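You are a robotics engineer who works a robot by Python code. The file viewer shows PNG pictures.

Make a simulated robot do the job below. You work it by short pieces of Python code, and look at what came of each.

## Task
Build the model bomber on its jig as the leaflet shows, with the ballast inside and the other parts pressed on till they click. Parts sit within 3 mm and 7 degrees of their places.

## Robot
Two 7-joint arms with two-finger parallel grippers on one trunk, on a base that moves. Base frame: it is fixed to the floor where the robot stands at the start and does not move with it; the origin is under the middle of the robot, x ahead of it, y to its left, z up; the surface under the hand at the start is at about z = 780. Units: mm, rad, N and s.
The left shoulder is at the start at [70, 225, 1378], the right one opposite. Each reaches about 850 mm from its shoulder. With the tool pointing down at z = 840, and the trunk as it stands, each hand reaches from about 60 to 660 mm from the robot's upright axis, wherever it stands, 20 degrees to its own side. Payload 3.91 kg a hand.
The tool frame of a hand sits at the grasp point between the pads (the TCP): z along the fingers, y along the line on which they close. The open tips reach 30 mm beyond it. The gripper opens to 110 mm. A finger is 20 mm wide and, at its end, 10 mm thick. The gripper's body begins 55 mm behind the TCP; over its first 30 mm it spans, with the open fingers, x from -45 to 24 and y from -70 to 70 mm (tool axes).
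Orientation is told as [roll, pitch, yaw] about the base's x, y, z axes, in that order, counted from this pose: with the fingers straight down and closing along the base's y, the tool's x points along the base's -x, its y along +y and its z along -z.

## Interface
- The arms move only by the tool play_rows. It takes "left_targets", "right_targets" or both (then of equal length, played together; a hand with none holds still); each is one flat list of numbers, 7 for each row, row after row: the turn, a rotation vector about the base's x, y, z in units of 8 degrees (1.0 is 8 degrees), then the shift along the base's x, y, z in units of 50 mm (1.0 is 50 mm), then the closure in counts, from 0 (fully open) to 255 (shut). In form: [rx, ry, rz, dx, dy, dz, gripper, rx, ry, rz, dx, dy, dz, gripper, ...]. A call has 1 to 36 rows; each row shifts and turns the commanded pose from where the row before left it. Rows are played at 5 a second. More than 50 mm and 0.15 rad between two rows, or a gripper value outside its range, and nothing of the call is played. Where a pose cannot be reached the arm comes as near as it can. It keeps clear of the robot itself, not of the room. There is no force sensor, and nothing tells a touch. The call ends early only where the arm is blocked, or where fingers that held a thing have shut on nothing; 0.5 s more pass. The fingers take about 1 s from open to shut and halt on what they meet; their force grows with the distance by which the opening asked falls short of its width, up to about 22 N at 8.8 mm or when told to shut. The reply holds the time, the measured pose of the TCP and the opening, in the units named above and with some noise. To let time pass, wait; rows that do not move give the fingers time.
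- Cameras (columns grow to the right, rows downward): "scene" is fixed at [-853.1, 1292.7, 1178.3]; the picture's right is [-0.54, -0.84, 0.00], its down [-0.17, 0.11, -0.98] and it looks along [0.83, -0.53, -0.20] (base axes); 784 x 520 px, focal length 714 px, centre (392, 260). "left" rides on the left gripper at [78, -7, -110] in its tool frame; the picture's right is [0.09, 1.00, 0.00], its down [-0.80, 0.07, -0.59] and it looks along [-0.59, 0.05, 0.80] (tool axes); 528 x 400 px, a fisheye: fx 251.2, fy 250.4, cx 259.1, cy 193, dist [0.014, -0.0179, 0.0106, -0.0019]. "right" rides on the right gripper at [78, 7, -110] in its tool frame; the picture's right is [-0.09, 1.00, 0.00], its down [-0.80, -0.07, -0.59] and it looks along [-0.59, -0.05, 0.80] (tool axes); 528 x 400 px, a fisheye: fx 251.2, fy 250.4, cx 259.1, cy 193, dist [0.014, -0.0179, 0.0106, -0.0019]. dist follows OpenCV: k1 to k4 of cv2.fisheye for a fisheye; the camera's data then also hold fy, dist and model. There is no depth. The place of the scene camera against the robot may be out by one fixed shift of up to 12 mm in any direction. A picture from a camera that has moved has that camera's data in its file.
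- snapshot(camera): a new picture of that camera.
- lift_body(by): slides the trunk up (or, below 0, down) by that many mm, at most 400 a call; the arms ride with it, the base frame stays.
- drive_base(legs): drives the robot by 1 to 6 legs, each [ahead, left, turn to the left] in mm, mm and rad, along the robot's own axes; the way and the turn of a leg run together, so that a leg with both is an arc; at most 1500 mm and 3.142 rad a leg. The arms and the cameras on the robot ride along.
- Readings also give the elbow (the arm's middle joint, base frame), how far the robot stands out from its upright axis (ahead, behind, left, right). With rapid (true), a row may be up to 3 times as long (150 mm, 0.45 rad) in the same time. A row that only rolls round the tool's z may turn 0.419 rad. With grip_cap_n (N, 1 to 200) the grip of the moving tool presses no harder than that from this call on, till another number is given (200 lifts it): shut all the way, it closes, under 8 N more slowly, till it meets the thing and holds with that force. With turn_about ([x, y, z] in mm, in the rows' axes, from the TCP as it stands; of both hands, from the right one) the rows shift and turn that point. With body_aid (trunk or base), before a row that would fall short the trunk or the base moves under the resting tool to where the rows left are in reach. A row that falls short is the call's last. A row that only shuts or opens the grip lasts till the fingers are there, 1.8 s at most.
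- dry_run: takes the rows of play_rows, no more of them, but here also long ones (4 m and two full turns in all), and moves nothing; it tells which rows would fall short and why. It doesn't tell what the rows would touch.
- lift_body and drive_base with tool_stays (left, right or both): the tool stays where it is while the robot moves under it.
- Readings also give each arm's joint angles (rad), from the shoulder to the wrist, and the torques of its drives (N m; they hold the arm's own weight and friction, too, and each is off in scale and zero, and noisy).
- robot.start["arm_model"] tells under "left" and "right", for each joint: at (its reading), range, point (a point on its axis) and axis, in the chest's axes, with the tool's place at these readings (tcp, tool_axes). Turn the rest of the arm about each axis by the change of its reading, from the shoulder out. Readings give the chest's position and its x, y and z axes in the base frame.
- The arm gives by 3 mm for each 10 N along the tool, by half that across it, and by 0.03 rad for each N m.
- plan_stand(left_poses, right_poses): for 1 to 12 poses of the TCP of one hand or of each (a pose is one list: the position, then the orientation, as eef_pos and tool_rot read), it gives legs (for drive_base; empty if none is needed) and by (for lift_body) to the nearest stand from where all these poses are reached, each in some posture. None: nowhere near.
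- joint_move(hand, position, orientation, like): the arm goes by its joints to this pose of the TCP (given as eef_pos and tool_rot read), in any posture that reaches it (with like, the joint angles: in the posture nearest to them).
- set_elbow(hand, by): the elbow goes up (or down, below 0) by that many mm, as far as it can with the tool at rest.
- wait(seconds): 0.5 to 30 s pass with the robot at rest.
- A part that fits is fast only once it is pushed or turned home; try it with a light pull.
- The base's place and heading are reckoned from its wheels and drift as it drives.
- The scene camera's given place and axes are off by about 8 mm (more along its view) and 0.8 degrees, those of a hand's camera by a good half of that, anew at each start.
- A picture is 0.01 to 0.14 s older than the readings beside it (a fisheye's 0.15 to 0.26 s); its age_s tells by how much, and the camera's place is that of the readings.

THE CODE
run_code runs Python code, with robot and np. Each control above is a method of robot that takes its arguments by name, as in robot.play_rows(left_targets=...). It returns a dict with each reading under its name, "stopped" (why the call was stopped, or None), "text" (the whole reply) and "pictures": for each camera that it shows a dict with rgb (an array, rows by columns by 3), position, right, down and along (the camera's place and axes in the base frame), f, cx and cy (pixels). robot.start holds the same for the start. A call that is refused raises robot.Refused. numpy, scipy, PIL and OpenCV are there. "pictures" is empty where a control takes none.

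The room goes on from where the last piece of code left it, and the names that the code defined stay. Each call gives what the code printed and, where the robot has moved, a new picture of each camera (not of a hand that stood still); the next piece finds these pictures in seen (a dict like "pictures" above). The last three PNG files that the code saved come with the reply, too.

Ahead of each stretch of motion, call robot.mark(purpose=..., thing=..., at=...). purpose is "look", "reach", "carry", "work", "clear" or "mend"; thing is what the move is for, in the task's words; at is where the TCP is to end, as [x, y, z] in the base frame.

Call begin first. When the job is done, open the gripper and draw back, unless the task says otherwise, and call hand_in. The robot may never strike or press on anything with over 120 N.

Request:
begin()

```text
The code runs in /workdir/runs/start0.
time: 0.0
left_eef_pos: [383.7, 500.0, 1016.4]
left_tool_rot: [-0.003, 0.0, 0.001]
left_gripper_width: 110.1
left_joint angles: [-0.641, 1.803, 0.145, 1.707, -1.042, 0.115, 1.831]
left_joint torques: [8.86, 11.04, 7.2, -1.02, -0.02, 0.07, 0.1]
left_elbow: [128.8, 514.0, 1422.5]
right_eef_pos: [438.4, 67.2, 1115.5]
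right_tool_rot: [-0.003, 0.001, -0.001]
right_gripper_width: 110.0
right_joint angles: [2.098, -0.099, -2.155, 1.611, -0.909, 0.496, -2.99]
right_joint torques: [15.15, 4.48, 6.66, -4.4, 0.14, 0.12, -0.02]
right_elbow: [331.2, -178.9, 1518.7]
trunk travel left (down, up): [-873.0, 67.0]
robot x, y, heading: [1.2, 1.0, 0.002]
stands out: [484.0, 265.0, 584.0, 282.0]
chest position: [4.3, 2.9, 1378.0]
chest axes: [[1.0, 0.0, -0.0036], [0.0, 1.0, -0.0026], [0.0036, 0.0026, 1.0]]
at 0 s; pictures: scene, right, left
```

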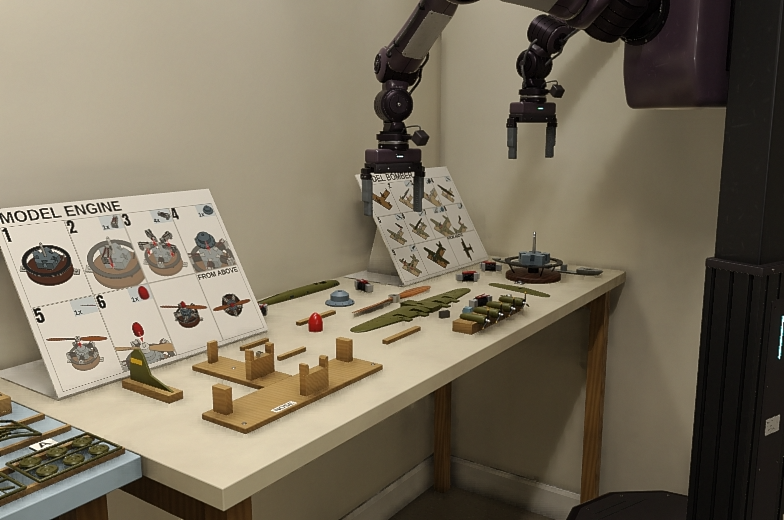

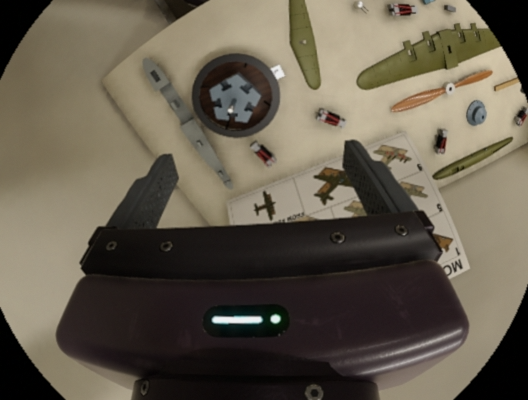

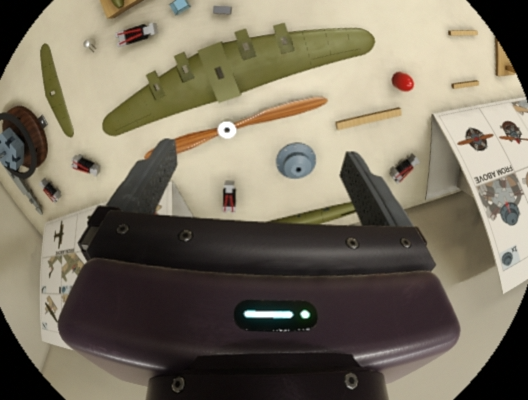

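```python
from PIL import Image
import cv2, json
S=robot.start
print(S.keys())
print(S['text'])
for k,p in S['pictures'].items():
    print(k,{a:b for a,b in p.items() if a!='rgb'})
def save(name,img,scale=1,box=None):
    im=Image.fromarray(np.asarray(img).astype(np.uint8))
    if box: im=im.crop(box)
    im=im.resize((int(im.width*scale),int(im.height*scale)),Image.LANCZOS)
    im.save(name)
P=S['pictures']
save('a.png',P['scene']['rgb'],4,(330,150,640,350))
save('b.png',P['scene']['rgb'],4,(100,270,420,450))
save('c.png',P['right']['rgb'],3)
print(S['arm_model'])
```

```text
dict_keys(['stopped', 'text', 'time', 'left_eef_pos', 'left_tool_rot', 'left_gripper_width', 'left_joint angles', 'left_joint torques', 'left_elbow', 'right_eef_pos', 'right_tool_rot', 'right_gripper_width', 'right_joint angles', 'right_joint torques', 'right_elbow', 'trunk travel left (down, up)', 'robot x, y, heading', 'stands out', 'chest position', 'chest axes', 'pictures', 'arm_model'])
time: 0.0
left_eef_pos: [383.7, 500.0, 1016.4]
left_tool_rot: [-0.003, 0.0, 0.001]
left_gripper_width: 110.1
left_joint angles: [-0.641, 1.803, 0.145, 1.707, -1.042, 0.115, 1.831]
left_joint torques: [8.86, 11.04, 7.2, -1.02, -0.02, 0.07, 0.1]
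left_elbow: [128.8, 514.0, 1422.5]
right_eef_pos: [438.4, 67.2, 1115.5]
right_tool_rot: [-0.003, 0.001, -0.001]
right_gripper_width: 110.0
right_joint angles: [2.098, -0.099, -2.155, 1.611, -0.909, 0.496, -2.99]
right_joint torques: [15.15, 4.48, 6.66, -4.4, 0.14, 0.12, -0.02]
right_elbow: [331.2, -178.9, 1518.7]
trunk travel left (down, up): [-873.0, 67.0]
robot x, y, heading: [1.2, 1.0, 0.002]
stands out: [484.0, 265.0, 584.0, 282.0]
chest position: [4.3, 2.9, 1378.0]
chest axes: [[1.0, 0.0, -0.0036], [0.0, 1.0, -0.0026], [0.0036, 0.0026, 1.0]]
scene {'position': array([-853.1, 1292.7, 1178.3]), 'right': array([-0.5371, -0.8435,  0.    ]), 'down': array([-0.1684,  0.1072, -0.9799]), 'along': array([ 0.8265, -0.5263, -0.1996]), 'f': 714.3, 'cx': 392.0, 'cy': 260.0, 'age_s': 0.109}
right {'position': array([ 359.9,   74.2, 1226.8]), 'right': array([8.91e-02, 9.96e-01, 3.00e-04]), 'down': array([ 0.8014, -0.0719,  0.5938]), 'along': array([ 0.5914, -0.0526, -0.8046]), 'f': 251.2, 'cx': 259.1, 'cy': 193.0, 'fy': 250.4, 'dist': array([ 0.014 , -0.0179,  0.0106, -0.0019]), 'model': 'fisheye', 'age_s': 0.185}
left {'position': array([ 304.2,  492.3, 1126.6]), 'right': array([-0.0892,  0.9961, -0.0011]), 'down': array([0.8012, 0.0725, 0.5939]), 'along': array([ 0.5916,  0.0521, -0.8045]), 'f': 251.2, 'cx': 259.1, 'cy': 193.0, 'fy': 250.4, 'dist': array([ 0.014 , -0.0179,  0.0106, -0.0019]), 'model': 'fisheye', 'age_s': 0.188}
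{'left': {'at': [-0.64071, 1.80293, 0.14504, 1.70728, -1.04179, 0.11606, 1.83102], 'range': [[-1.15192, 2.96706], [-0.40143, 2.56563], [-2.56563, 2.56563], [0.03491, 2.51327], [-1.46608, 1.46608], [-2.00713, 2.00713], [-3.00197, 3.00197]], 'point': [[65.0, 151.4, 0.8], [65.0, 221.4, 1.0], [77.3, 308.9, 17.9], [123.6, 512.5, 47.8], [371.6, 485.0, -91.4], [374.3, 493.7, -165.9], [374.6, 493.9, -220.9]], 'axis': [[0.0, -1.0, -0.0026], [0.8038, 0.0016, -0.5949], [-0.1369, -0.9727, -0.1875], [-0.4567, 0.2299, -0.8594], [-0.2551, -0.9593, -0.1211], [-0.9662, 0.2576, -0.0049], [-0.0061, -0.0039, 1.0]], 'slides': [False, False, False, False, False, False, False], 'tcp': [375.4, 494.4, -355.9], 'tool_axes': [[-1.0, 0.0004, -0.0061], [0.0003, 1.0, 0.0039], [0.0061, 0.0039, -1.0]]}, 'right': {'at': [2.09701, -0.09948, -2.15583, 1.61076, -0.90879, 0.49602, -2.98975], 'range': [[-1.15192, 2.96706], [-0.40143, 2.56563], [-2.56563, 2.56563], [0.03491, 2.51327], [-1.46608, 1.46608], [-2.00713, 2.00713], [-3.00197, 3.00197]], 'point': [[65.0, -158.6, 0.0], [65.0, -228.6, -0.2], [142.2, -219.8, 45.1], [326.7, -182.6, 140.5], [393.4, 55.5, -2.6], [429.1, 61.2, -68.3], [429.5, 61.5, -123.3]], 'axis': [[0.0, -1.0, -0.0026], [0.5055, 0.0023, -0.8629], [0.8586, 0.098, 0.5032], [-0.4687, 0.5477, 0.693], [0.8662, 0.1312, 0.4821], [-0.1515, 0.9884, 0.0033], [0.0065, 0.0043, -1.0]], 'slides': [False, False, False, False, False, False, False], 'tcp': [430.3, 62.0, -258.3], 'tool_axes': [[-1.0, -0.0002, -0.0065], [-0.0002, 1.0, 0.0043], [0.0065, 0.0043, -1.0]]}}
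at 0 s; pictures: a.png, b.png, c.png
```

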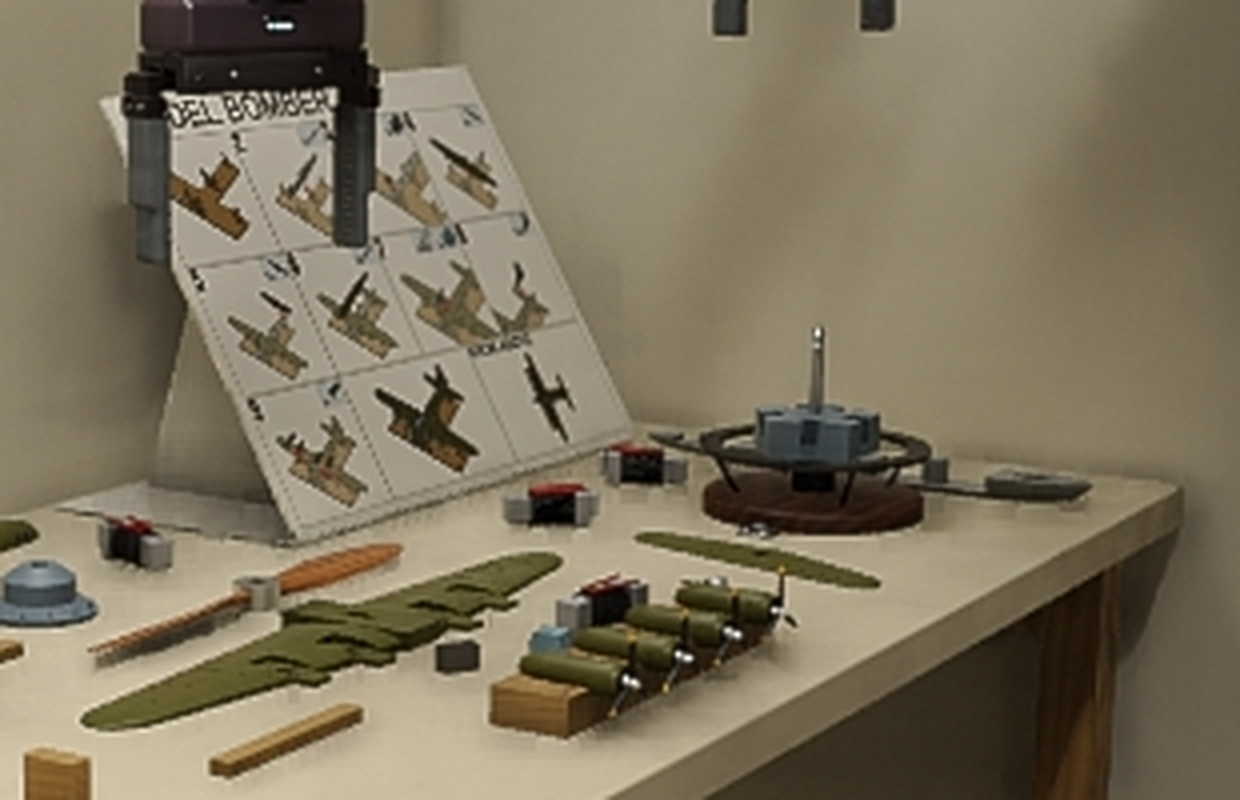

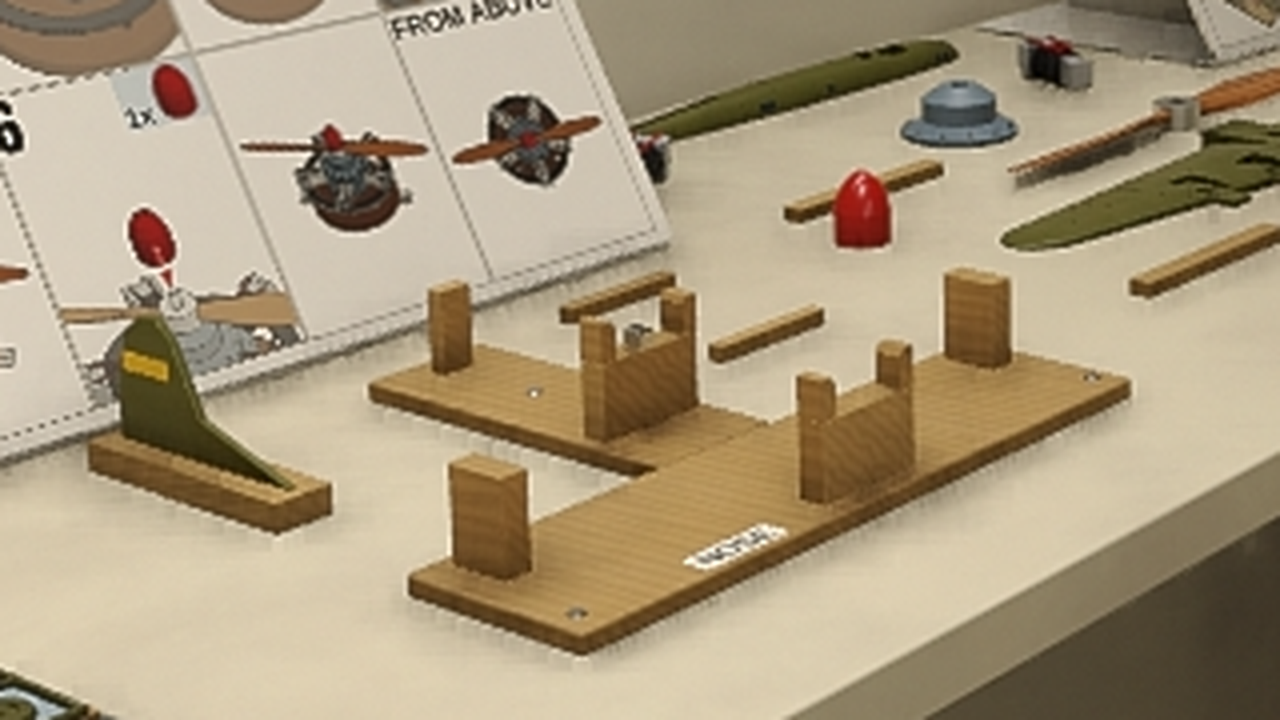

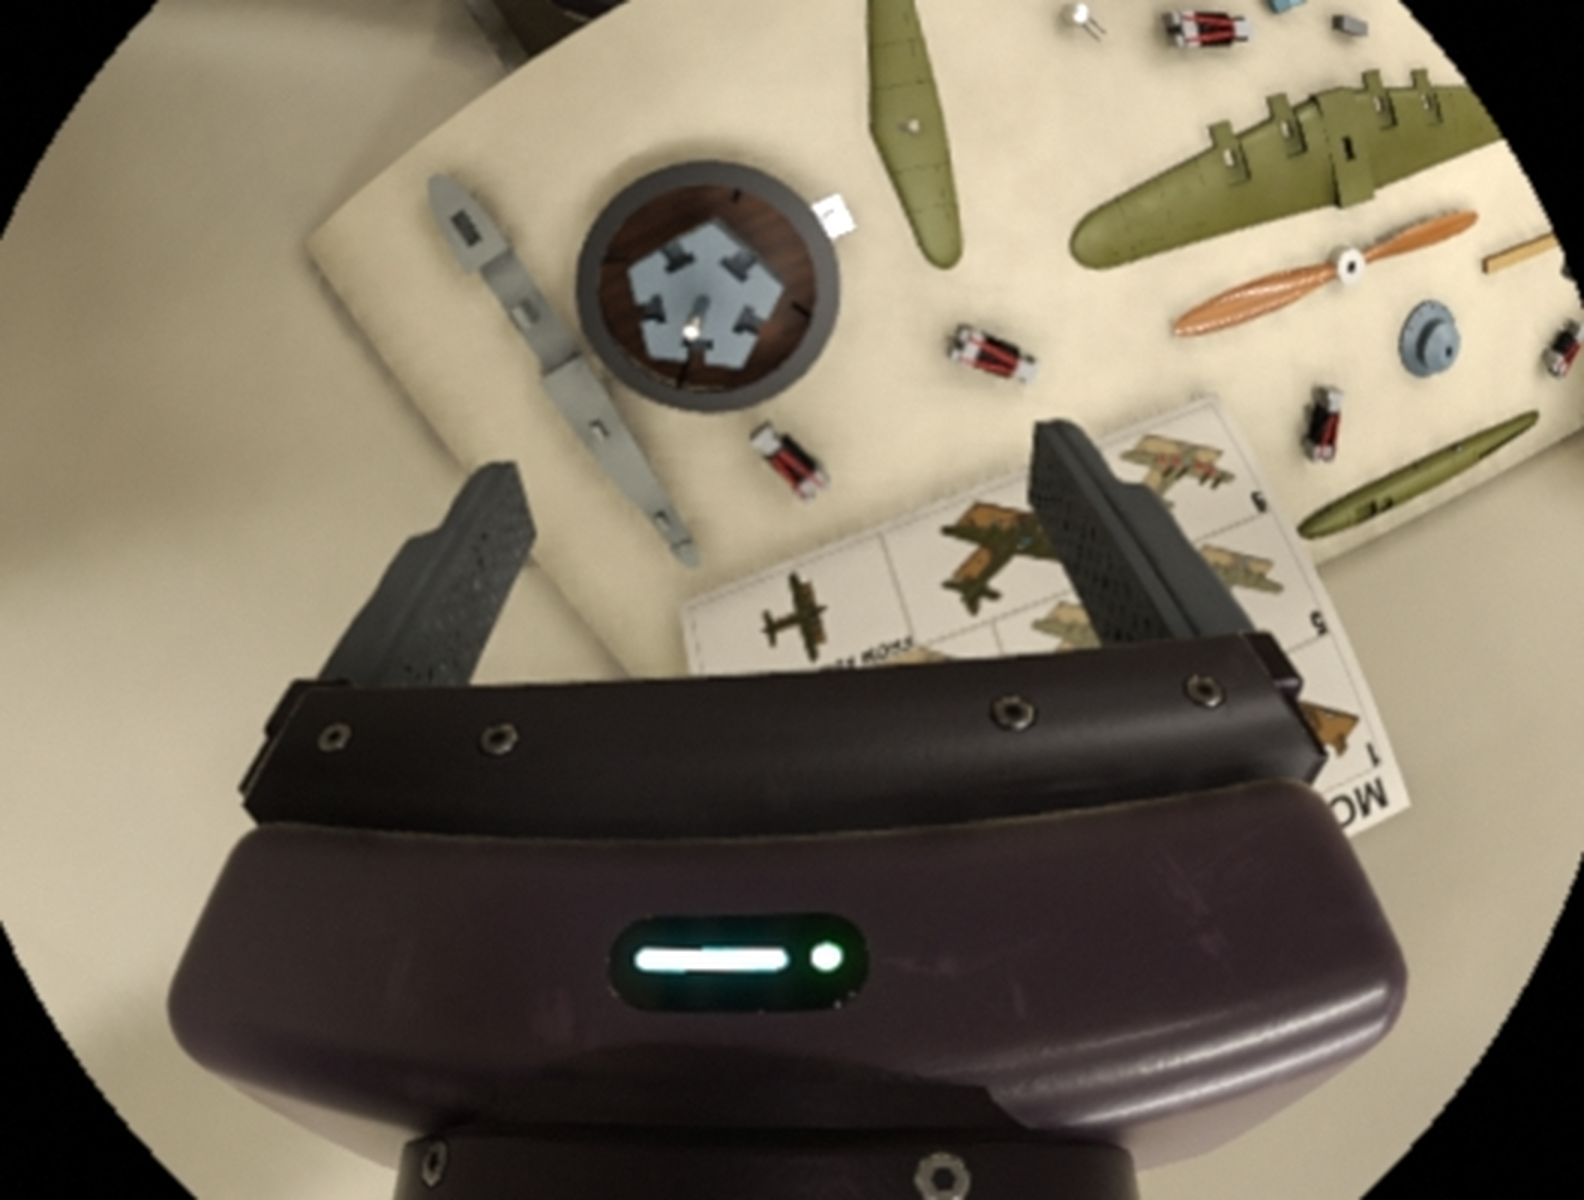

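```python
from scipy.spatial.transform import Rotation as Rot
def proj(p,X):
    X=np.asarray(X,float)
    d=X-np.asarray(p['position'])
    x=d@np.asarray(p['right']); y=d@np.asarray(p['down']); z=d@np.asarray(p['along'])
    if p.get('model')=='fisheye':
        r=np.hypot(x,y); th=np.arctan2(r,z); k=p['dist']
        td=th*(1+k[0]*th**2+k[1]*th**4+k[2]*th**6+k[3]*th**8)
        s=td/np.maximum(r,1e-9)
        u=p['cx']+p['f']*x*s; v=p['cy']+p['fy']*y*s
        bad=th>1.35
        u=np.where(bad,-1e4,u)
    else:
        u=p['cx']+p['f']*x/z; v=p['cy']+p['f']*y/z
    return np.stack([u,v],-1)
def ray(p,uv):
    uv=np.asarray(uv,float)
    a=(uv[...,0]-p['cx'])/p['f']; b=(uv[...,1]-p['cy'])/p.get('fy',p['f'])
    if p.get('model')=='fisheye':
        td=np.hypot(a,b); th=td.copy(); k=p['dist']
        for i in range(20):
            th=td/(1+k[0]*th**2+k[1]*th**4+k[2]*th**6+k[3]*th**8)
        s=np.sin(th)/np.maximum(td,1e-9)
        x=a*s;y=b*s;z=np.cos(th)
    else:
        n=np.sqrt(a*a+b*b+1); x=a/n;y=b/n;z=1/n
    return x[...,None]*np.asarray(p['right'])+y[...,None]*np.asarray(p['down'])+z[...,None]*np.asarray(p['along'])
def onz(p,uv,z):
    d=ray(p,uv); o=np.asarray(p['position'])
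    t=(z-o[2])/d[...,2]
    return o+t[...,None]*d
def tri(obs):
    A=np.zeros((3,3));b=np.zeros(3)
    for p,uv in obs:
        d=ray(p,uv); d/=np.linalg.norm(d); M=np.eye(3)-np.outer(d,d); A+=M; b+=M@np.asarray(p['position'])
    X=np.linalg.solve(A,b)
    return X,[np.round(proj(p,X)-np.asarray(uv),1) for p,uv in obs]
def ortho(p,xr,yr,z,res=1.0,grid=50,name=None):
    # picture: up = +x, left = +y
    xs=np.arange(xr[1],xr[0],-res); ys=np.arange(yr[1],yr[0],-res)
    X,Y=np.meshgrid(xs,ys,indexing='ij')
    uv=proj(p,np.stack([X,Y,np.full_like(X,z,dtype=float)],-1)).astype(np.float32)
    im=cv2.remap(np.ascontiguousarray(p['rgb']).astype(np.uint8),uv[...,0],uv[...,1],cv2.INTER_CUBIC)
    if grid:
        ov=im.copy()
        for x in np.arange(np.ceil(xr[0]/grid)*grid,xr[1],grid):
            r=int(round((xr[1]-x)/res)); cv2.line(ov,(0,r),(im.shape[1],r),(0,0,255),1)
        for y in np.arange(np.ceil(yr[0]/grid)*grid,yr[1],grid):
            c=int(round((yr[1]-y)/res)); cv2.line(ov,(c,0),(c,im.shape[0]),(0,0,255),1)
        im=cv2.addWeighted(im,0.8,ov,0.2,0)
        for x in np.arange(np.ceil(xr[0]/grid)*grid,xr[1],grid):
            r=int(round((xr[1]-x)/res)); cv2.putText(im,'%d'%x,(2,r-2),0,0.4,(255,0,0),1)
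        for y in np.arange(np.ceil(yr[0]/grid)*grid,yr[1],grid):
            c=int(round((yr[1]-y)/res)); cv2.putText(im,'%d'%y,(c+2,12),0,0.4,(255,0,0),1)
    if name: Image.fromarray(im).save(name)
    return im
ortho(P['scene'],(-100,800),(-250,1250),780,1.0,50,'a.png')
ortho(P['left'],(100,800),(-100,1100),780,0.8,50,'b.png')
ortho(P['right'],(100,900),(-300,800),780,0.8,50,'c.png');
```

```text
at 0 s; pictures: a.png, b.png, c.png
```

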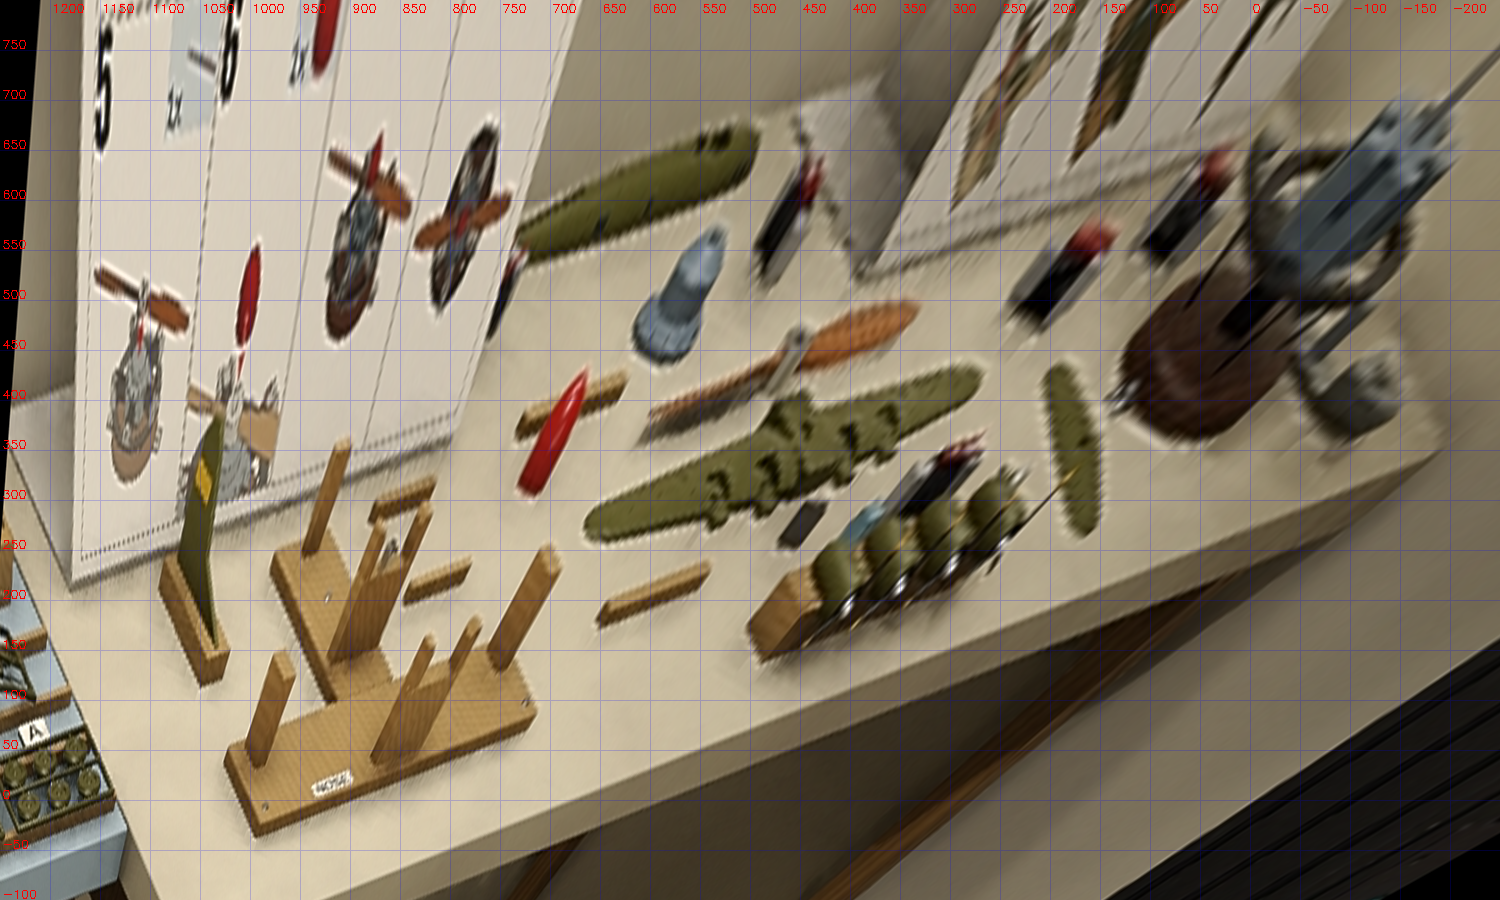

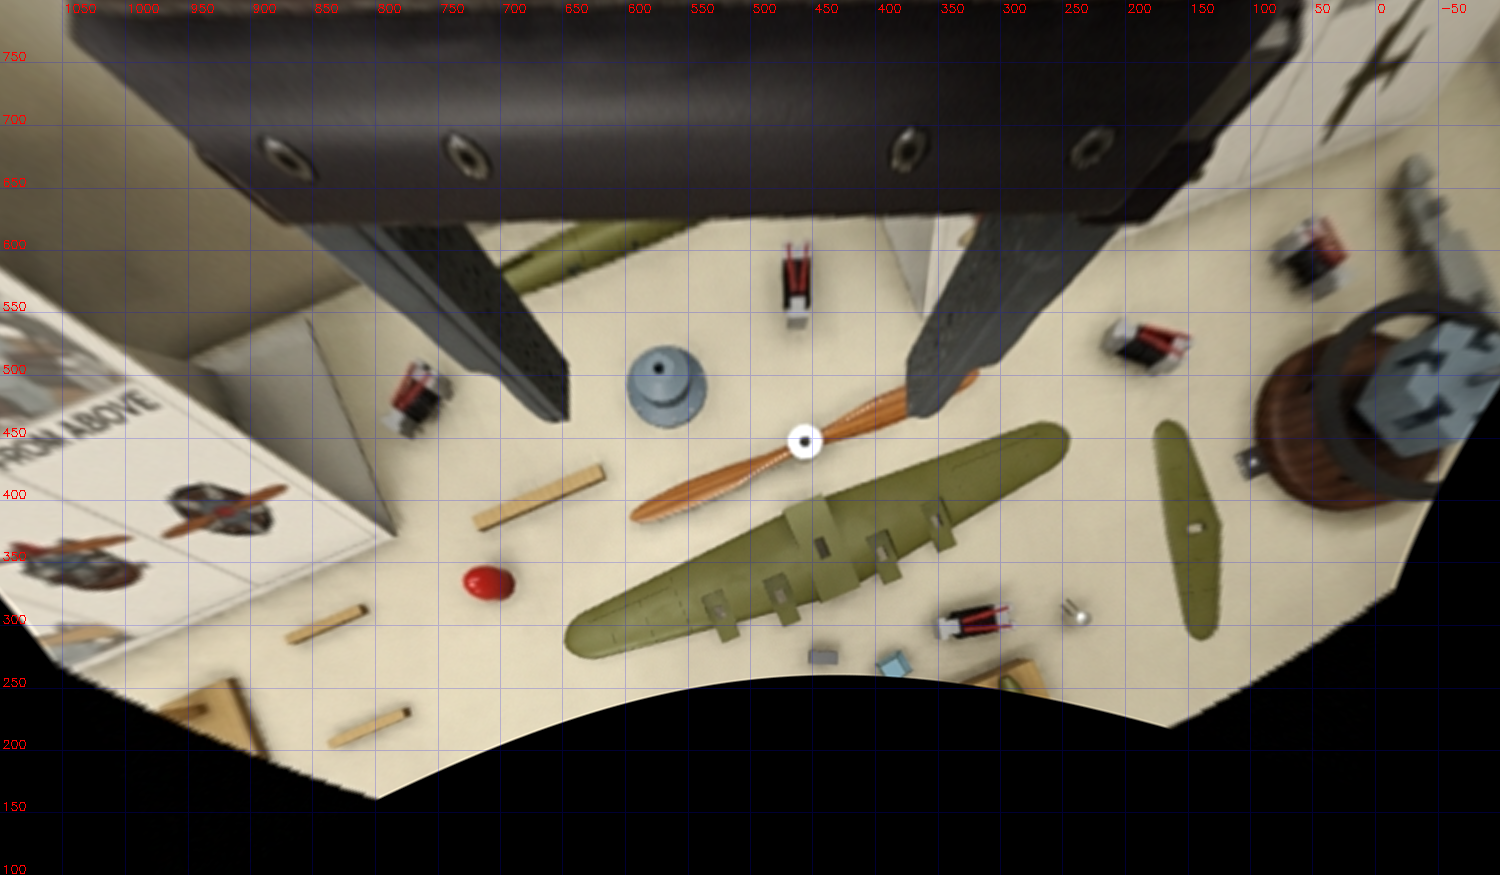

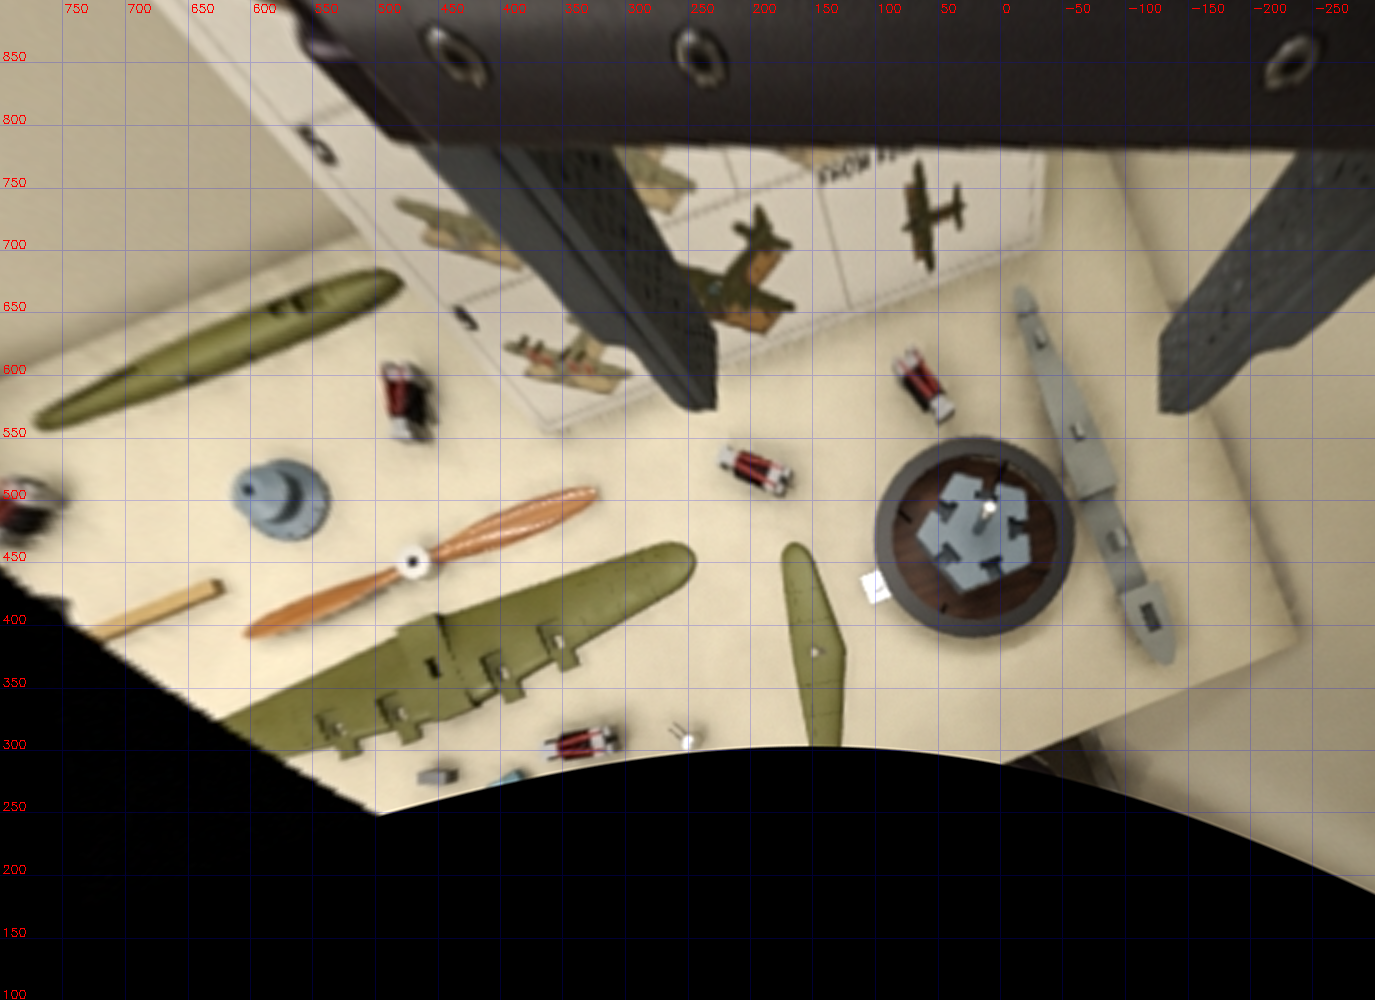

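```python
BL,e=tri([(P['right'],(405,133)),(P['scene'],(403.5,284))]);print(BL,e)
BR,e=tri([(P['right'],(227,202)),(P['scene'],(489,257))]);print(BR,e)
TL,e=tri([(P['right'],(470,268)),(P['scene'],(355,175))]);print(TL,e)
ex=(BR-BL);ey=(TL-BL);print(np.linalg.norm(ex),np.linalg.norm(ey),np.degrees(np.arctan2(ex[0],-ex[1])))
n=np.cross(ex,ey);n/=np.linalg.norm(n);print(n, BL+ex/2+ey/2)
R0=np.array([[-1,0,0],[0,1,0],[0,0,-1.]])
def rpy2R(r): return Rot.from_euler('xyz',r).as_matrix()@R0
def R2rpy(R): return Rot.from_matrix(R@R0.T).as_euler('xyz')
AM=S['arm_model']
def fk(h,q,full=False):
    m=AM[h];R=np.eye(3);t=np.zeros(3);pts=[]
    for i in range(7):
        a=np.array(m['axis'][i]);a=a/np.linalg.norm(a);c=np.array(m['point'][i])
        pts.append(R@c+t)
        Ri=Rot.from_rotvec(a*(q[i]-m['at'][i])).as_matrix()
        t=R@(c-Ri@c)+t;R=R@Ri
    p=R@np.array(m['tcp'])+t;Rt=R@np.array(m['tool_axes']).T
    return (p,Rt,pts) if full else (p,Rt)
for h in ('left','right'):
    p,R,pts=fk(h,np.zeros(7),True);print(h,p.round(),R.round(2),np.round(pts))
print([m for m in dir(robot) if not m.startswith('_')])
import inspect
for m in ('play_rows','dry_run','plan_stand','drive_base','joint_move','mark','snapshot'):
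    try: print(m,inspect.signature(getattr(robot,m)),getattr(robot,m).__doc__)
    except Exception as e: print(m,e)
save('a.png',P['left']['rgb'],3)
save('b.png',np.clip((P['scene']['rgb']/255.)**0.6*255,0,255),2)
```

```text
[556.73151693 364.93893276 777.2748965 ] [array([-1. , -1.2]), array([-1.1, -0.9])]
[709.36364544 -32.92193709 774.56563115] [array([-0.7, -0.7]), array([-0.7, -0.3])]
[ 691.63262292  420.32055875 1038.39996302] [array([-1.8, -3.1]), array([-1. , -2.7])]
426.1422045852806 299.0848261944685 20.988407762411455
[-0.81407622 -0.31562532  0.48750443] [700.49813418 193.69931083 906.48279709]
left [  68.  224. -849.] [[-1.  0.  0.]
 [ 0.  1.  0.]
 [-0.  0. -1.]] [[  65.  151.    1.]
 [  65.  221.    1.]
 [  65.  222.  -89.]
 [  86.  222. -299.]
 [  67.  223. -584.]
 [  67.  223. -659.]
 [  67.  223. -714.]]
right [  68. -227. -850.] [[-1.  0.  0.]
 [ 0.  1.  0.]
 [-0.  0. -1.]] [[  65. -159.    0.]
 [  65. -229.   -0.]
 [  65. -228.  -90.]
 [  86. -228. -300.]
 [  67. -227. -585.]
 [  67. -227. -660.]
 [  68. -227. -715.]]
['Refused', 'start']
play_rows (**given) None
dry_run (**given) None
plan_stand (**given) None
drive_base (**given) None
joint_move (**given) None
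mark (**given) None
snapshot (**given) None
at 0 s; pictures: a.png, b.png
```

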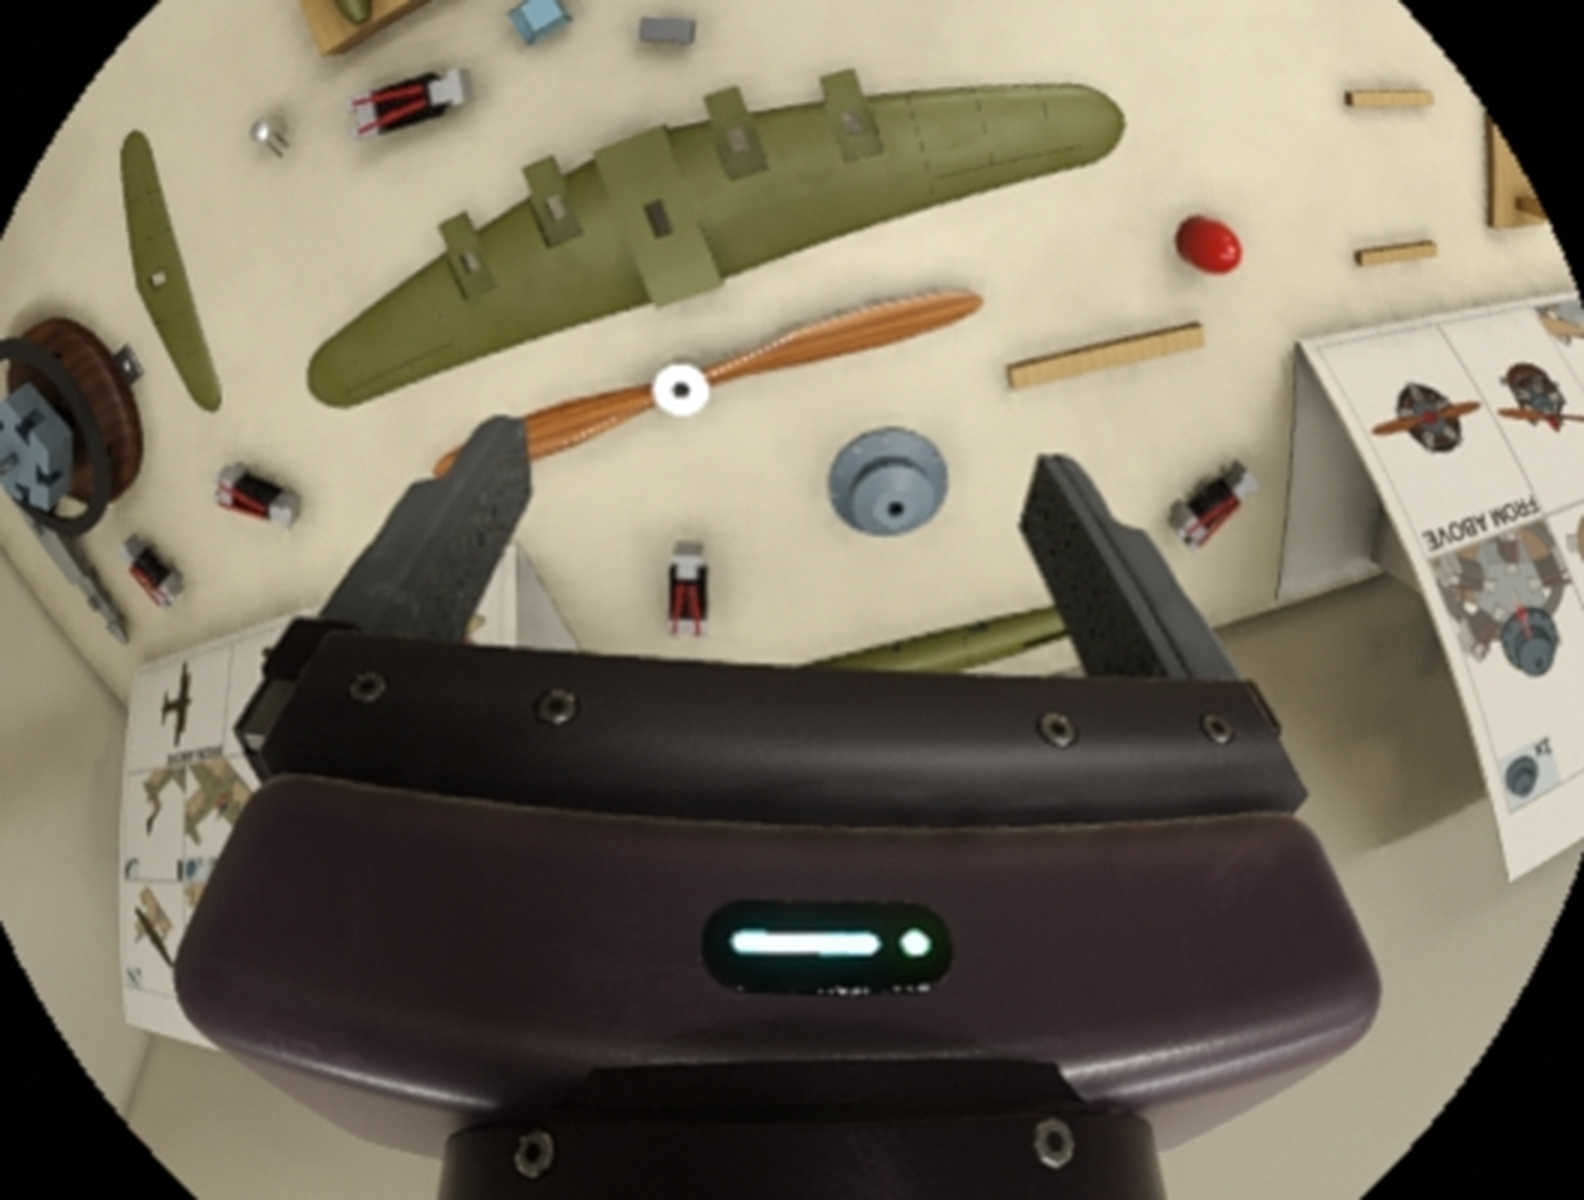

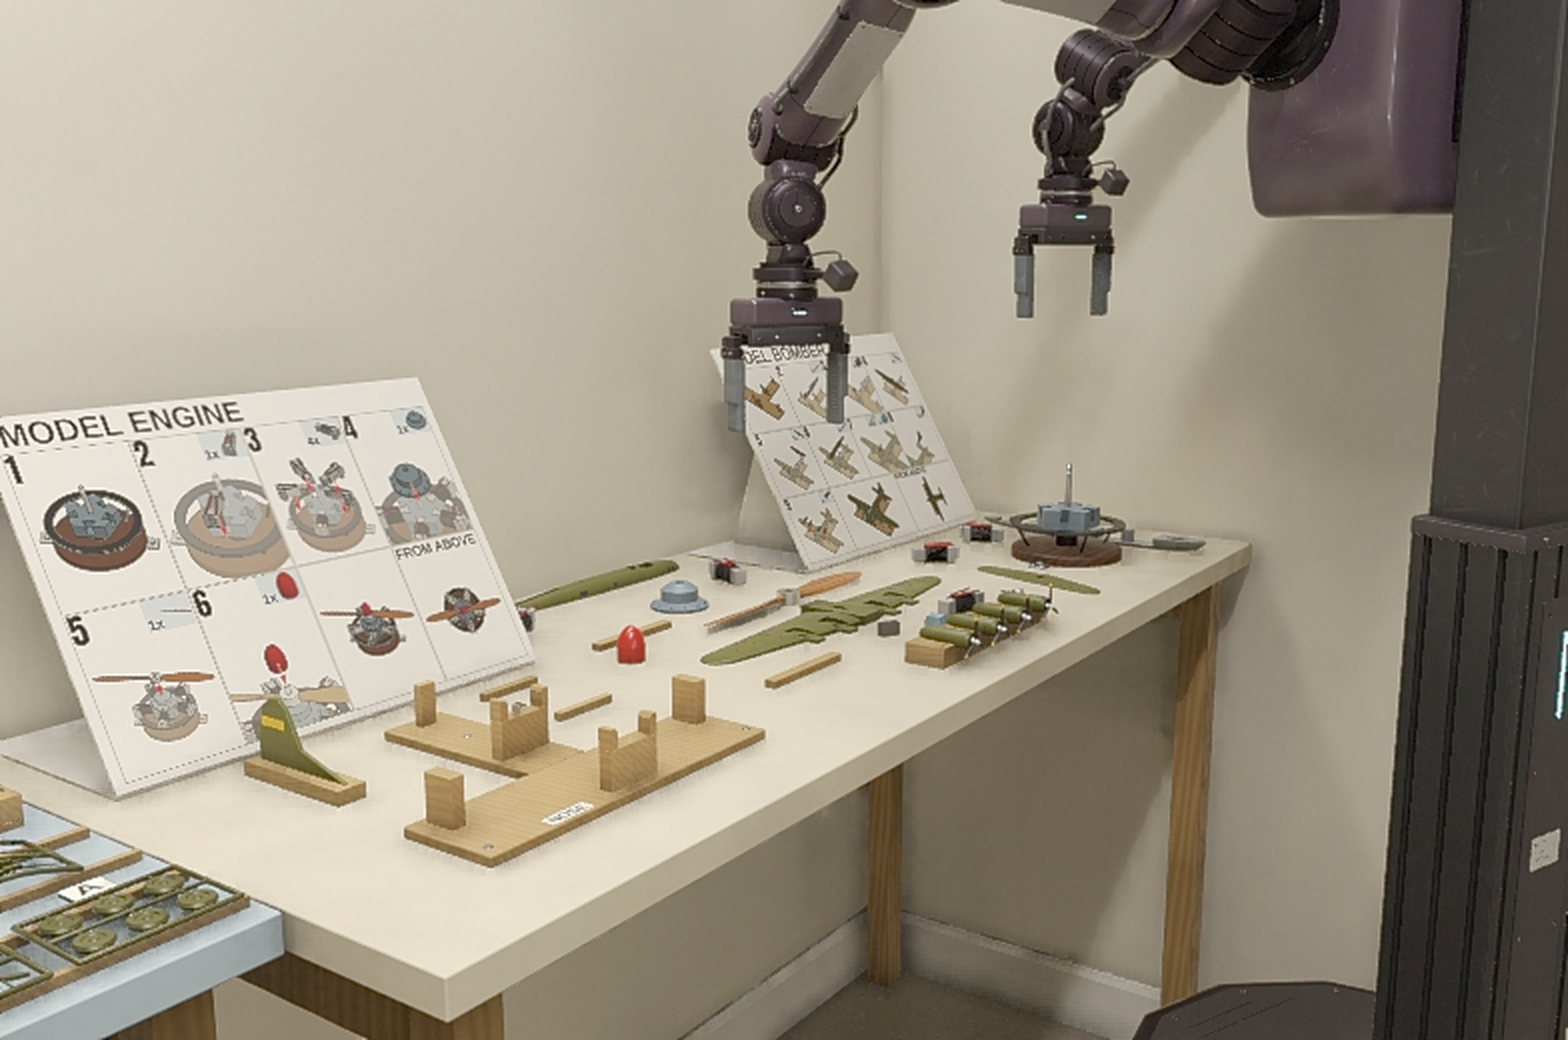

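```python
ST=dict(S)
CMD={h:(np.array(S[h+'_eef_pos']),rpy2R(S[h+'_tool_rot'])) for h in ('left','right')}
GR={'left':0.,'right':0.}
def w2c(w): return float(np.clip(255*(1-w/110.),0,255))
def pose(h,r=None):
    r=r or ST
    return np.array(r[h+'_eef_pos'],float),rpy2R(r[h+'_tool_rot'])
def ypr(yaw,pitch=0,roll=0): return rpy2R(np.radians([roll,pitch,yaw]))
def upd(r,show=True,hands=('left','right')):
    ST.update({k:v for k,v in r.items() if k!='pictures'})
    if show:
        print('t',r.get('time'),'stopped:',r.get('stopped'))
        for h in hands:
            if h+'_eef_pos' in r: print(' ',h,r[h+'_eef_pos'],np.degrees(r[h+'_tool_rot']).round(2),'w',r[h+'_gripper_width'],'cmd',CMD[h][0].round(1),'q',r.get(h+'_joint angles'))
    return r
def path(h,wps,step=35.,astep=0.11,n=None,start=None,g0=None,rad=25.,ease=True):
    """wps: list of (pos,R or None,grip count or None). returns list of (p,R,g)"""
    p,R=start or CMD[h]; g=GR[h] if g0 is None else g0
    pts=[(np.array(p,float),R,g)]
    for w in wps:
        w=list(w)+[None]*(3-len(w))
        pts.append((pts[-1][0] if w[0] is None else np.array(w[0],float),pts[-1][1] if w[1] is None else w[1],pts[-1][2] if w[2] is None else w[2]))
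    Ps=[pts[0][0]];Qs=[Rot.from_matrix(pts[0][1]).as_quat()];Gs=[pts[0][2]]
    for a,b in zip(pts[:-1],pts[1:]):
        rv=Rot.from_matrix(b[1]@a[1].T).as_rotvec()
        L=max(np.linalg.norm(b[0]-a[0]),np.linalg.norm(rv)*step/astep,0.5)
        m=int(np.ceil(L*2))
        for i in range(1,m+1):
            t=i/m;Ps.append(a[0]+(b[0]-a[0])*t)
            q=(Rot.from_rotvec(rv*t)*Rot.from_matrix(a[1])).as_quat()
            if q@Qs[-1]<0:q=-q
            Qs.append(q);Gs.append(a[2]+(b[2]-a[2])*t)
    A=np.c_[np.array(Ps),np.array(Qs),np.array(Gs)]
    k=int(min(rad*2,len(A)//3))
    if len(pts)>2 and k>1:
        B=np.r_[2*A[0]-A[k:0:-1],A,2*A[-1]-A[-2:-k-2:-1]]
        ker=np.ones(2*k+1)/(2*k+1)
        A=np.stack([np.convolve(B[:,j],ker,'valid') for j in range(8)],1)
    L=(len(A)-1)/2
    if n is None: n=int(np.ceil(L/step+(1.3 if (ease and L>step) else 0)))
    w=np.ones(n)
    if ease and n>=4: w[0]=w[-1]=0.45;w[1]=w[-2]=0.9
    s=np.cumsum(w)/w.sum()*(len(A)-1)
    out=[]
    for x in s:
        a=np.array([np.interp(x,np.arange(len(A)),A[:,j]) for j in range(8)])
        out.append((a[:3],Rot.from_quat(a[3:7]).as_matrix(),float(np.clip(a[7],0,255))))
    return out
def rows(h,pl,start=None):
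    p,R=start or CMD[h];o=[]
    for q,Q,g in pl:
        o+=list(Rot.from_matrix(Q@R.T).as_rotvec()/np.radians(8))+list((q-p)/50)+[g]
        p,R=q,Q
    return [float(x) for x in o]
LOG=[]
def play(show=True,**kw):
    pls={h:kw.pop(h) for h in ('left','right') if h in kw}
    n=len(list(pls.values())[0])
    for i in range(0,n,36):
        a={h+'_targets':rows(h,pl[i:i+36]) for h,pl in pls.items()}
        r=robot.play_rows(**a,**kw)
        for h,pl in pls.items():
            e=pl[i:i+36][-1];CMD[h]=(e[0],e[1]);GR[h]=e[2]
        LOG.append((dict(CMD),{k:v for k,v in r.items() if k!='pictures'}))
        if r['stopped']:
            print('STOPPED',r['text'])
            for h in pls: CMD[h]=pose(h,r)
            break
    return upd(r,show,tuple(pls))
def dry(**kw):
    r=robot.dry_run(**{h+'_targets':rows(h,pl) for h,pl in kw.items()});print(r['text']);return r
def go(h,wps,show=True,cap=None,**k):
    return play(show,**{h:path(h,wps,**k)},**({'grip_cap_n':cap} if cap else {}))
PIC={}
def snap(cam,n=6,name=None):
    ps=[];rs=[]
    for i in range(n):
        r=robot.snapshot(camera=cam);ps.append(r['pictures'][cam]);rs.append(r)
    p=dict(ps[-1])
    p['rgb']=np.mean([q['rgb'].astype(np.float32) for q in ps],0)
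    for k in ('position','right','down','along'): p[k]=np.mean([q[k] for q in ps],0)
    p['rs']=[{k:v for k,v in r.items() if k!='pictures'} for r in rs];p['cam']=cam
    if name: PIC[name]=p
    return p
s0=snap('scene',8,'s0');print(s0['rs'][-1])
l0=snap('left',6,'l0');r0=snap('right',6,'r0');print(r0['rs'][-1],r0['position'])
pl=path('right',[((590,145,1020),ypr(22,-45))]);print(len(pl));dry(right=pl)
save('a.png',s0['rgb'],8,(345,160,500,290))
```

```text
{'stopped': None, 'text': 'taken', 'taken': ''}
{'stopped': None, 'text': 'taken', 'taken': ''} [ 359.9   74.2 1226.8]
10
right hand would fall short: row 6, 7, 8, 9, 10 (row 6: the arm would meet the robot's body; short by 20.0 mm and 0.087 rad; another posture of the arm reaches the last pose; with body_aid the robot looks for a place from which the rows are in reach)
at 0 s; pictures: scene, a.png
```

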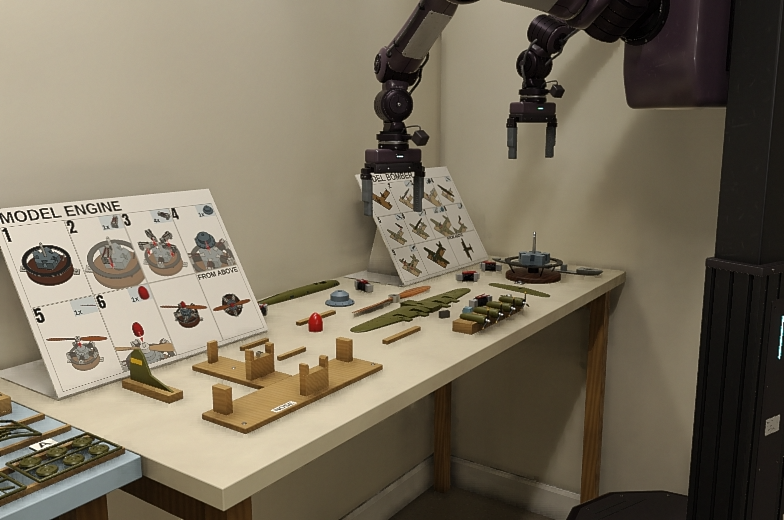

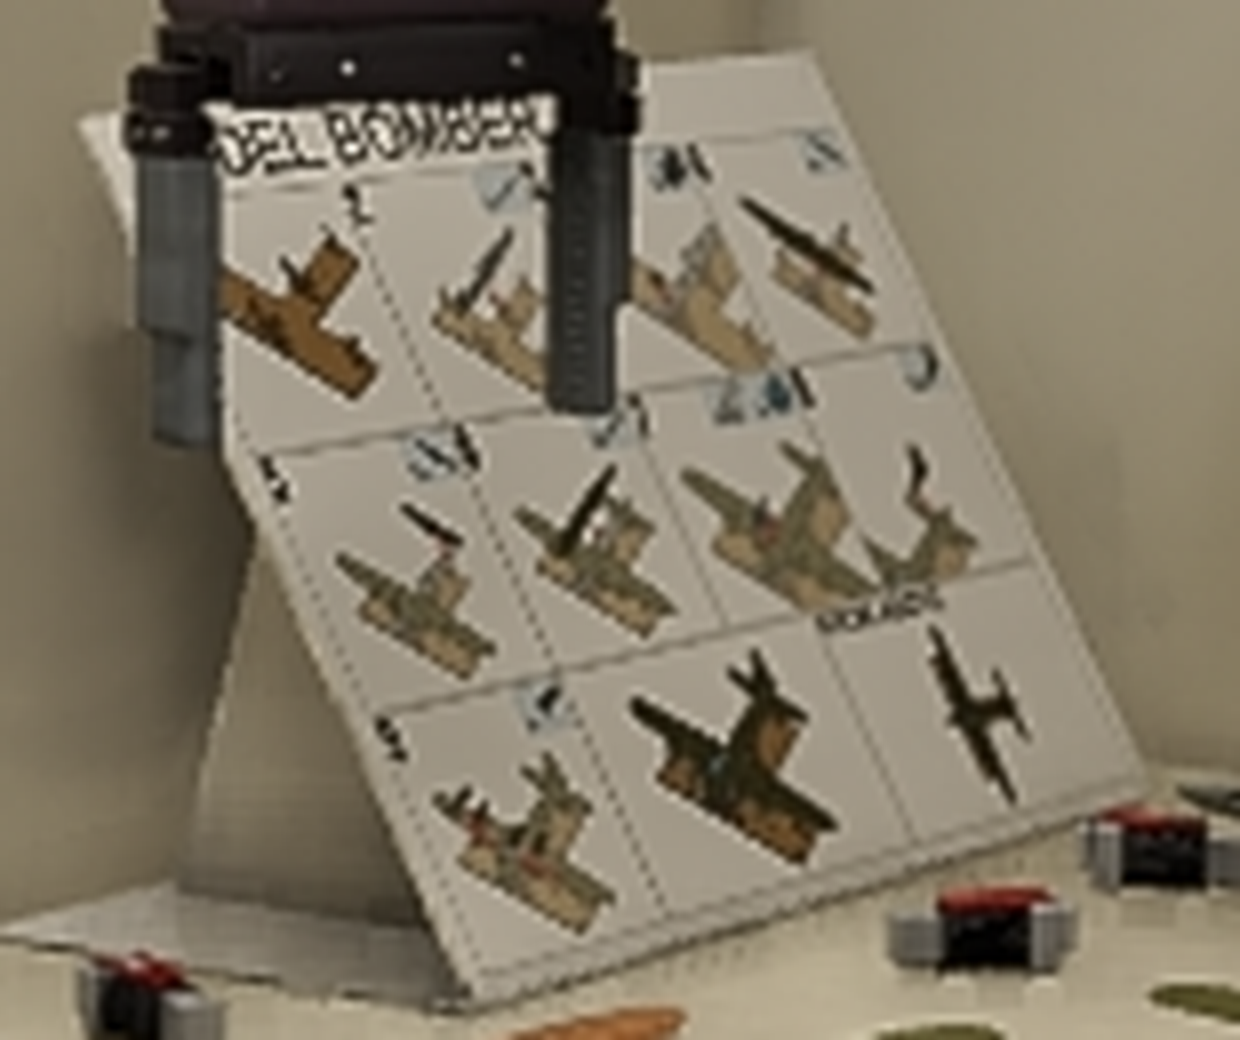

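```python
robot.mark(purpose='look',thing='leaflet',at=[590,145,1020])
r=robot.drive_base(legs=[[0,0,0.387]]);print(r['text'])
upd(r,False)
def resync():
    for h in ('left','right'): CMD[h]=pose(h)
resync()
pl=path('right',[((590,145,1020),ypr(24,-45))]);print(len(pl));d=dry(right=pl)
```

```text
time: 1.7
left_eef_pos: [159.1, 609.2, 1017.1]
left_tool_rot: [-0.002, 0.003, 0.4]
left_gripper_width: 110.1
left_joint angles: [-0.642, 1.806, 0.147, 1.707, -1.042, 0.119, 1.833]
left_joint torques: [9.04, 10.58, 7.1, -0.93, -0.11, 0.06, 0.05]
left_elbow: [-83.7, 528.1, 1420.9]
right_eef_pos: [379.7, 233.0, 1116.4]
right_tool_rot: [-0.002, 0.001, 0.398]
right_gripper_width: 110.0
right_joint angles: [2.098, -0.099, -2.157, 1.609, -0.909, 0.499, -2.991]
right_joint torques: [15.14, 3.81, 7.09, -4.42, 0.05, 0.12, 0.01]
right_elbow: [378.4, -36.4, 1517.8]
trunk travel left (down, up): [-873.0, 67.0]
robot x, y, heading: [2.4, 0.8, 0.408]
stands out: [485.0, 265.0, 583.0, 283.0]
chest position: [3.6, 3.9, 1378.5]
chest axes: [[0.9209, 0.3898, -0.0041], [-0.3898, 0.9209, -0.0019], [0.003, 0.0034, 1.0]]
9
right hand would fall short: row 7, 8, 9 (row 7: joint 3, 7 at its end (1 is at the shoulder); short by 32.0 mm and 0.105 rad; another posture of the arm reaches the last pose; with body_aid the robot looks for a place from which the rows are in reach)
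at 2 s; pictures: scene, right, left
```

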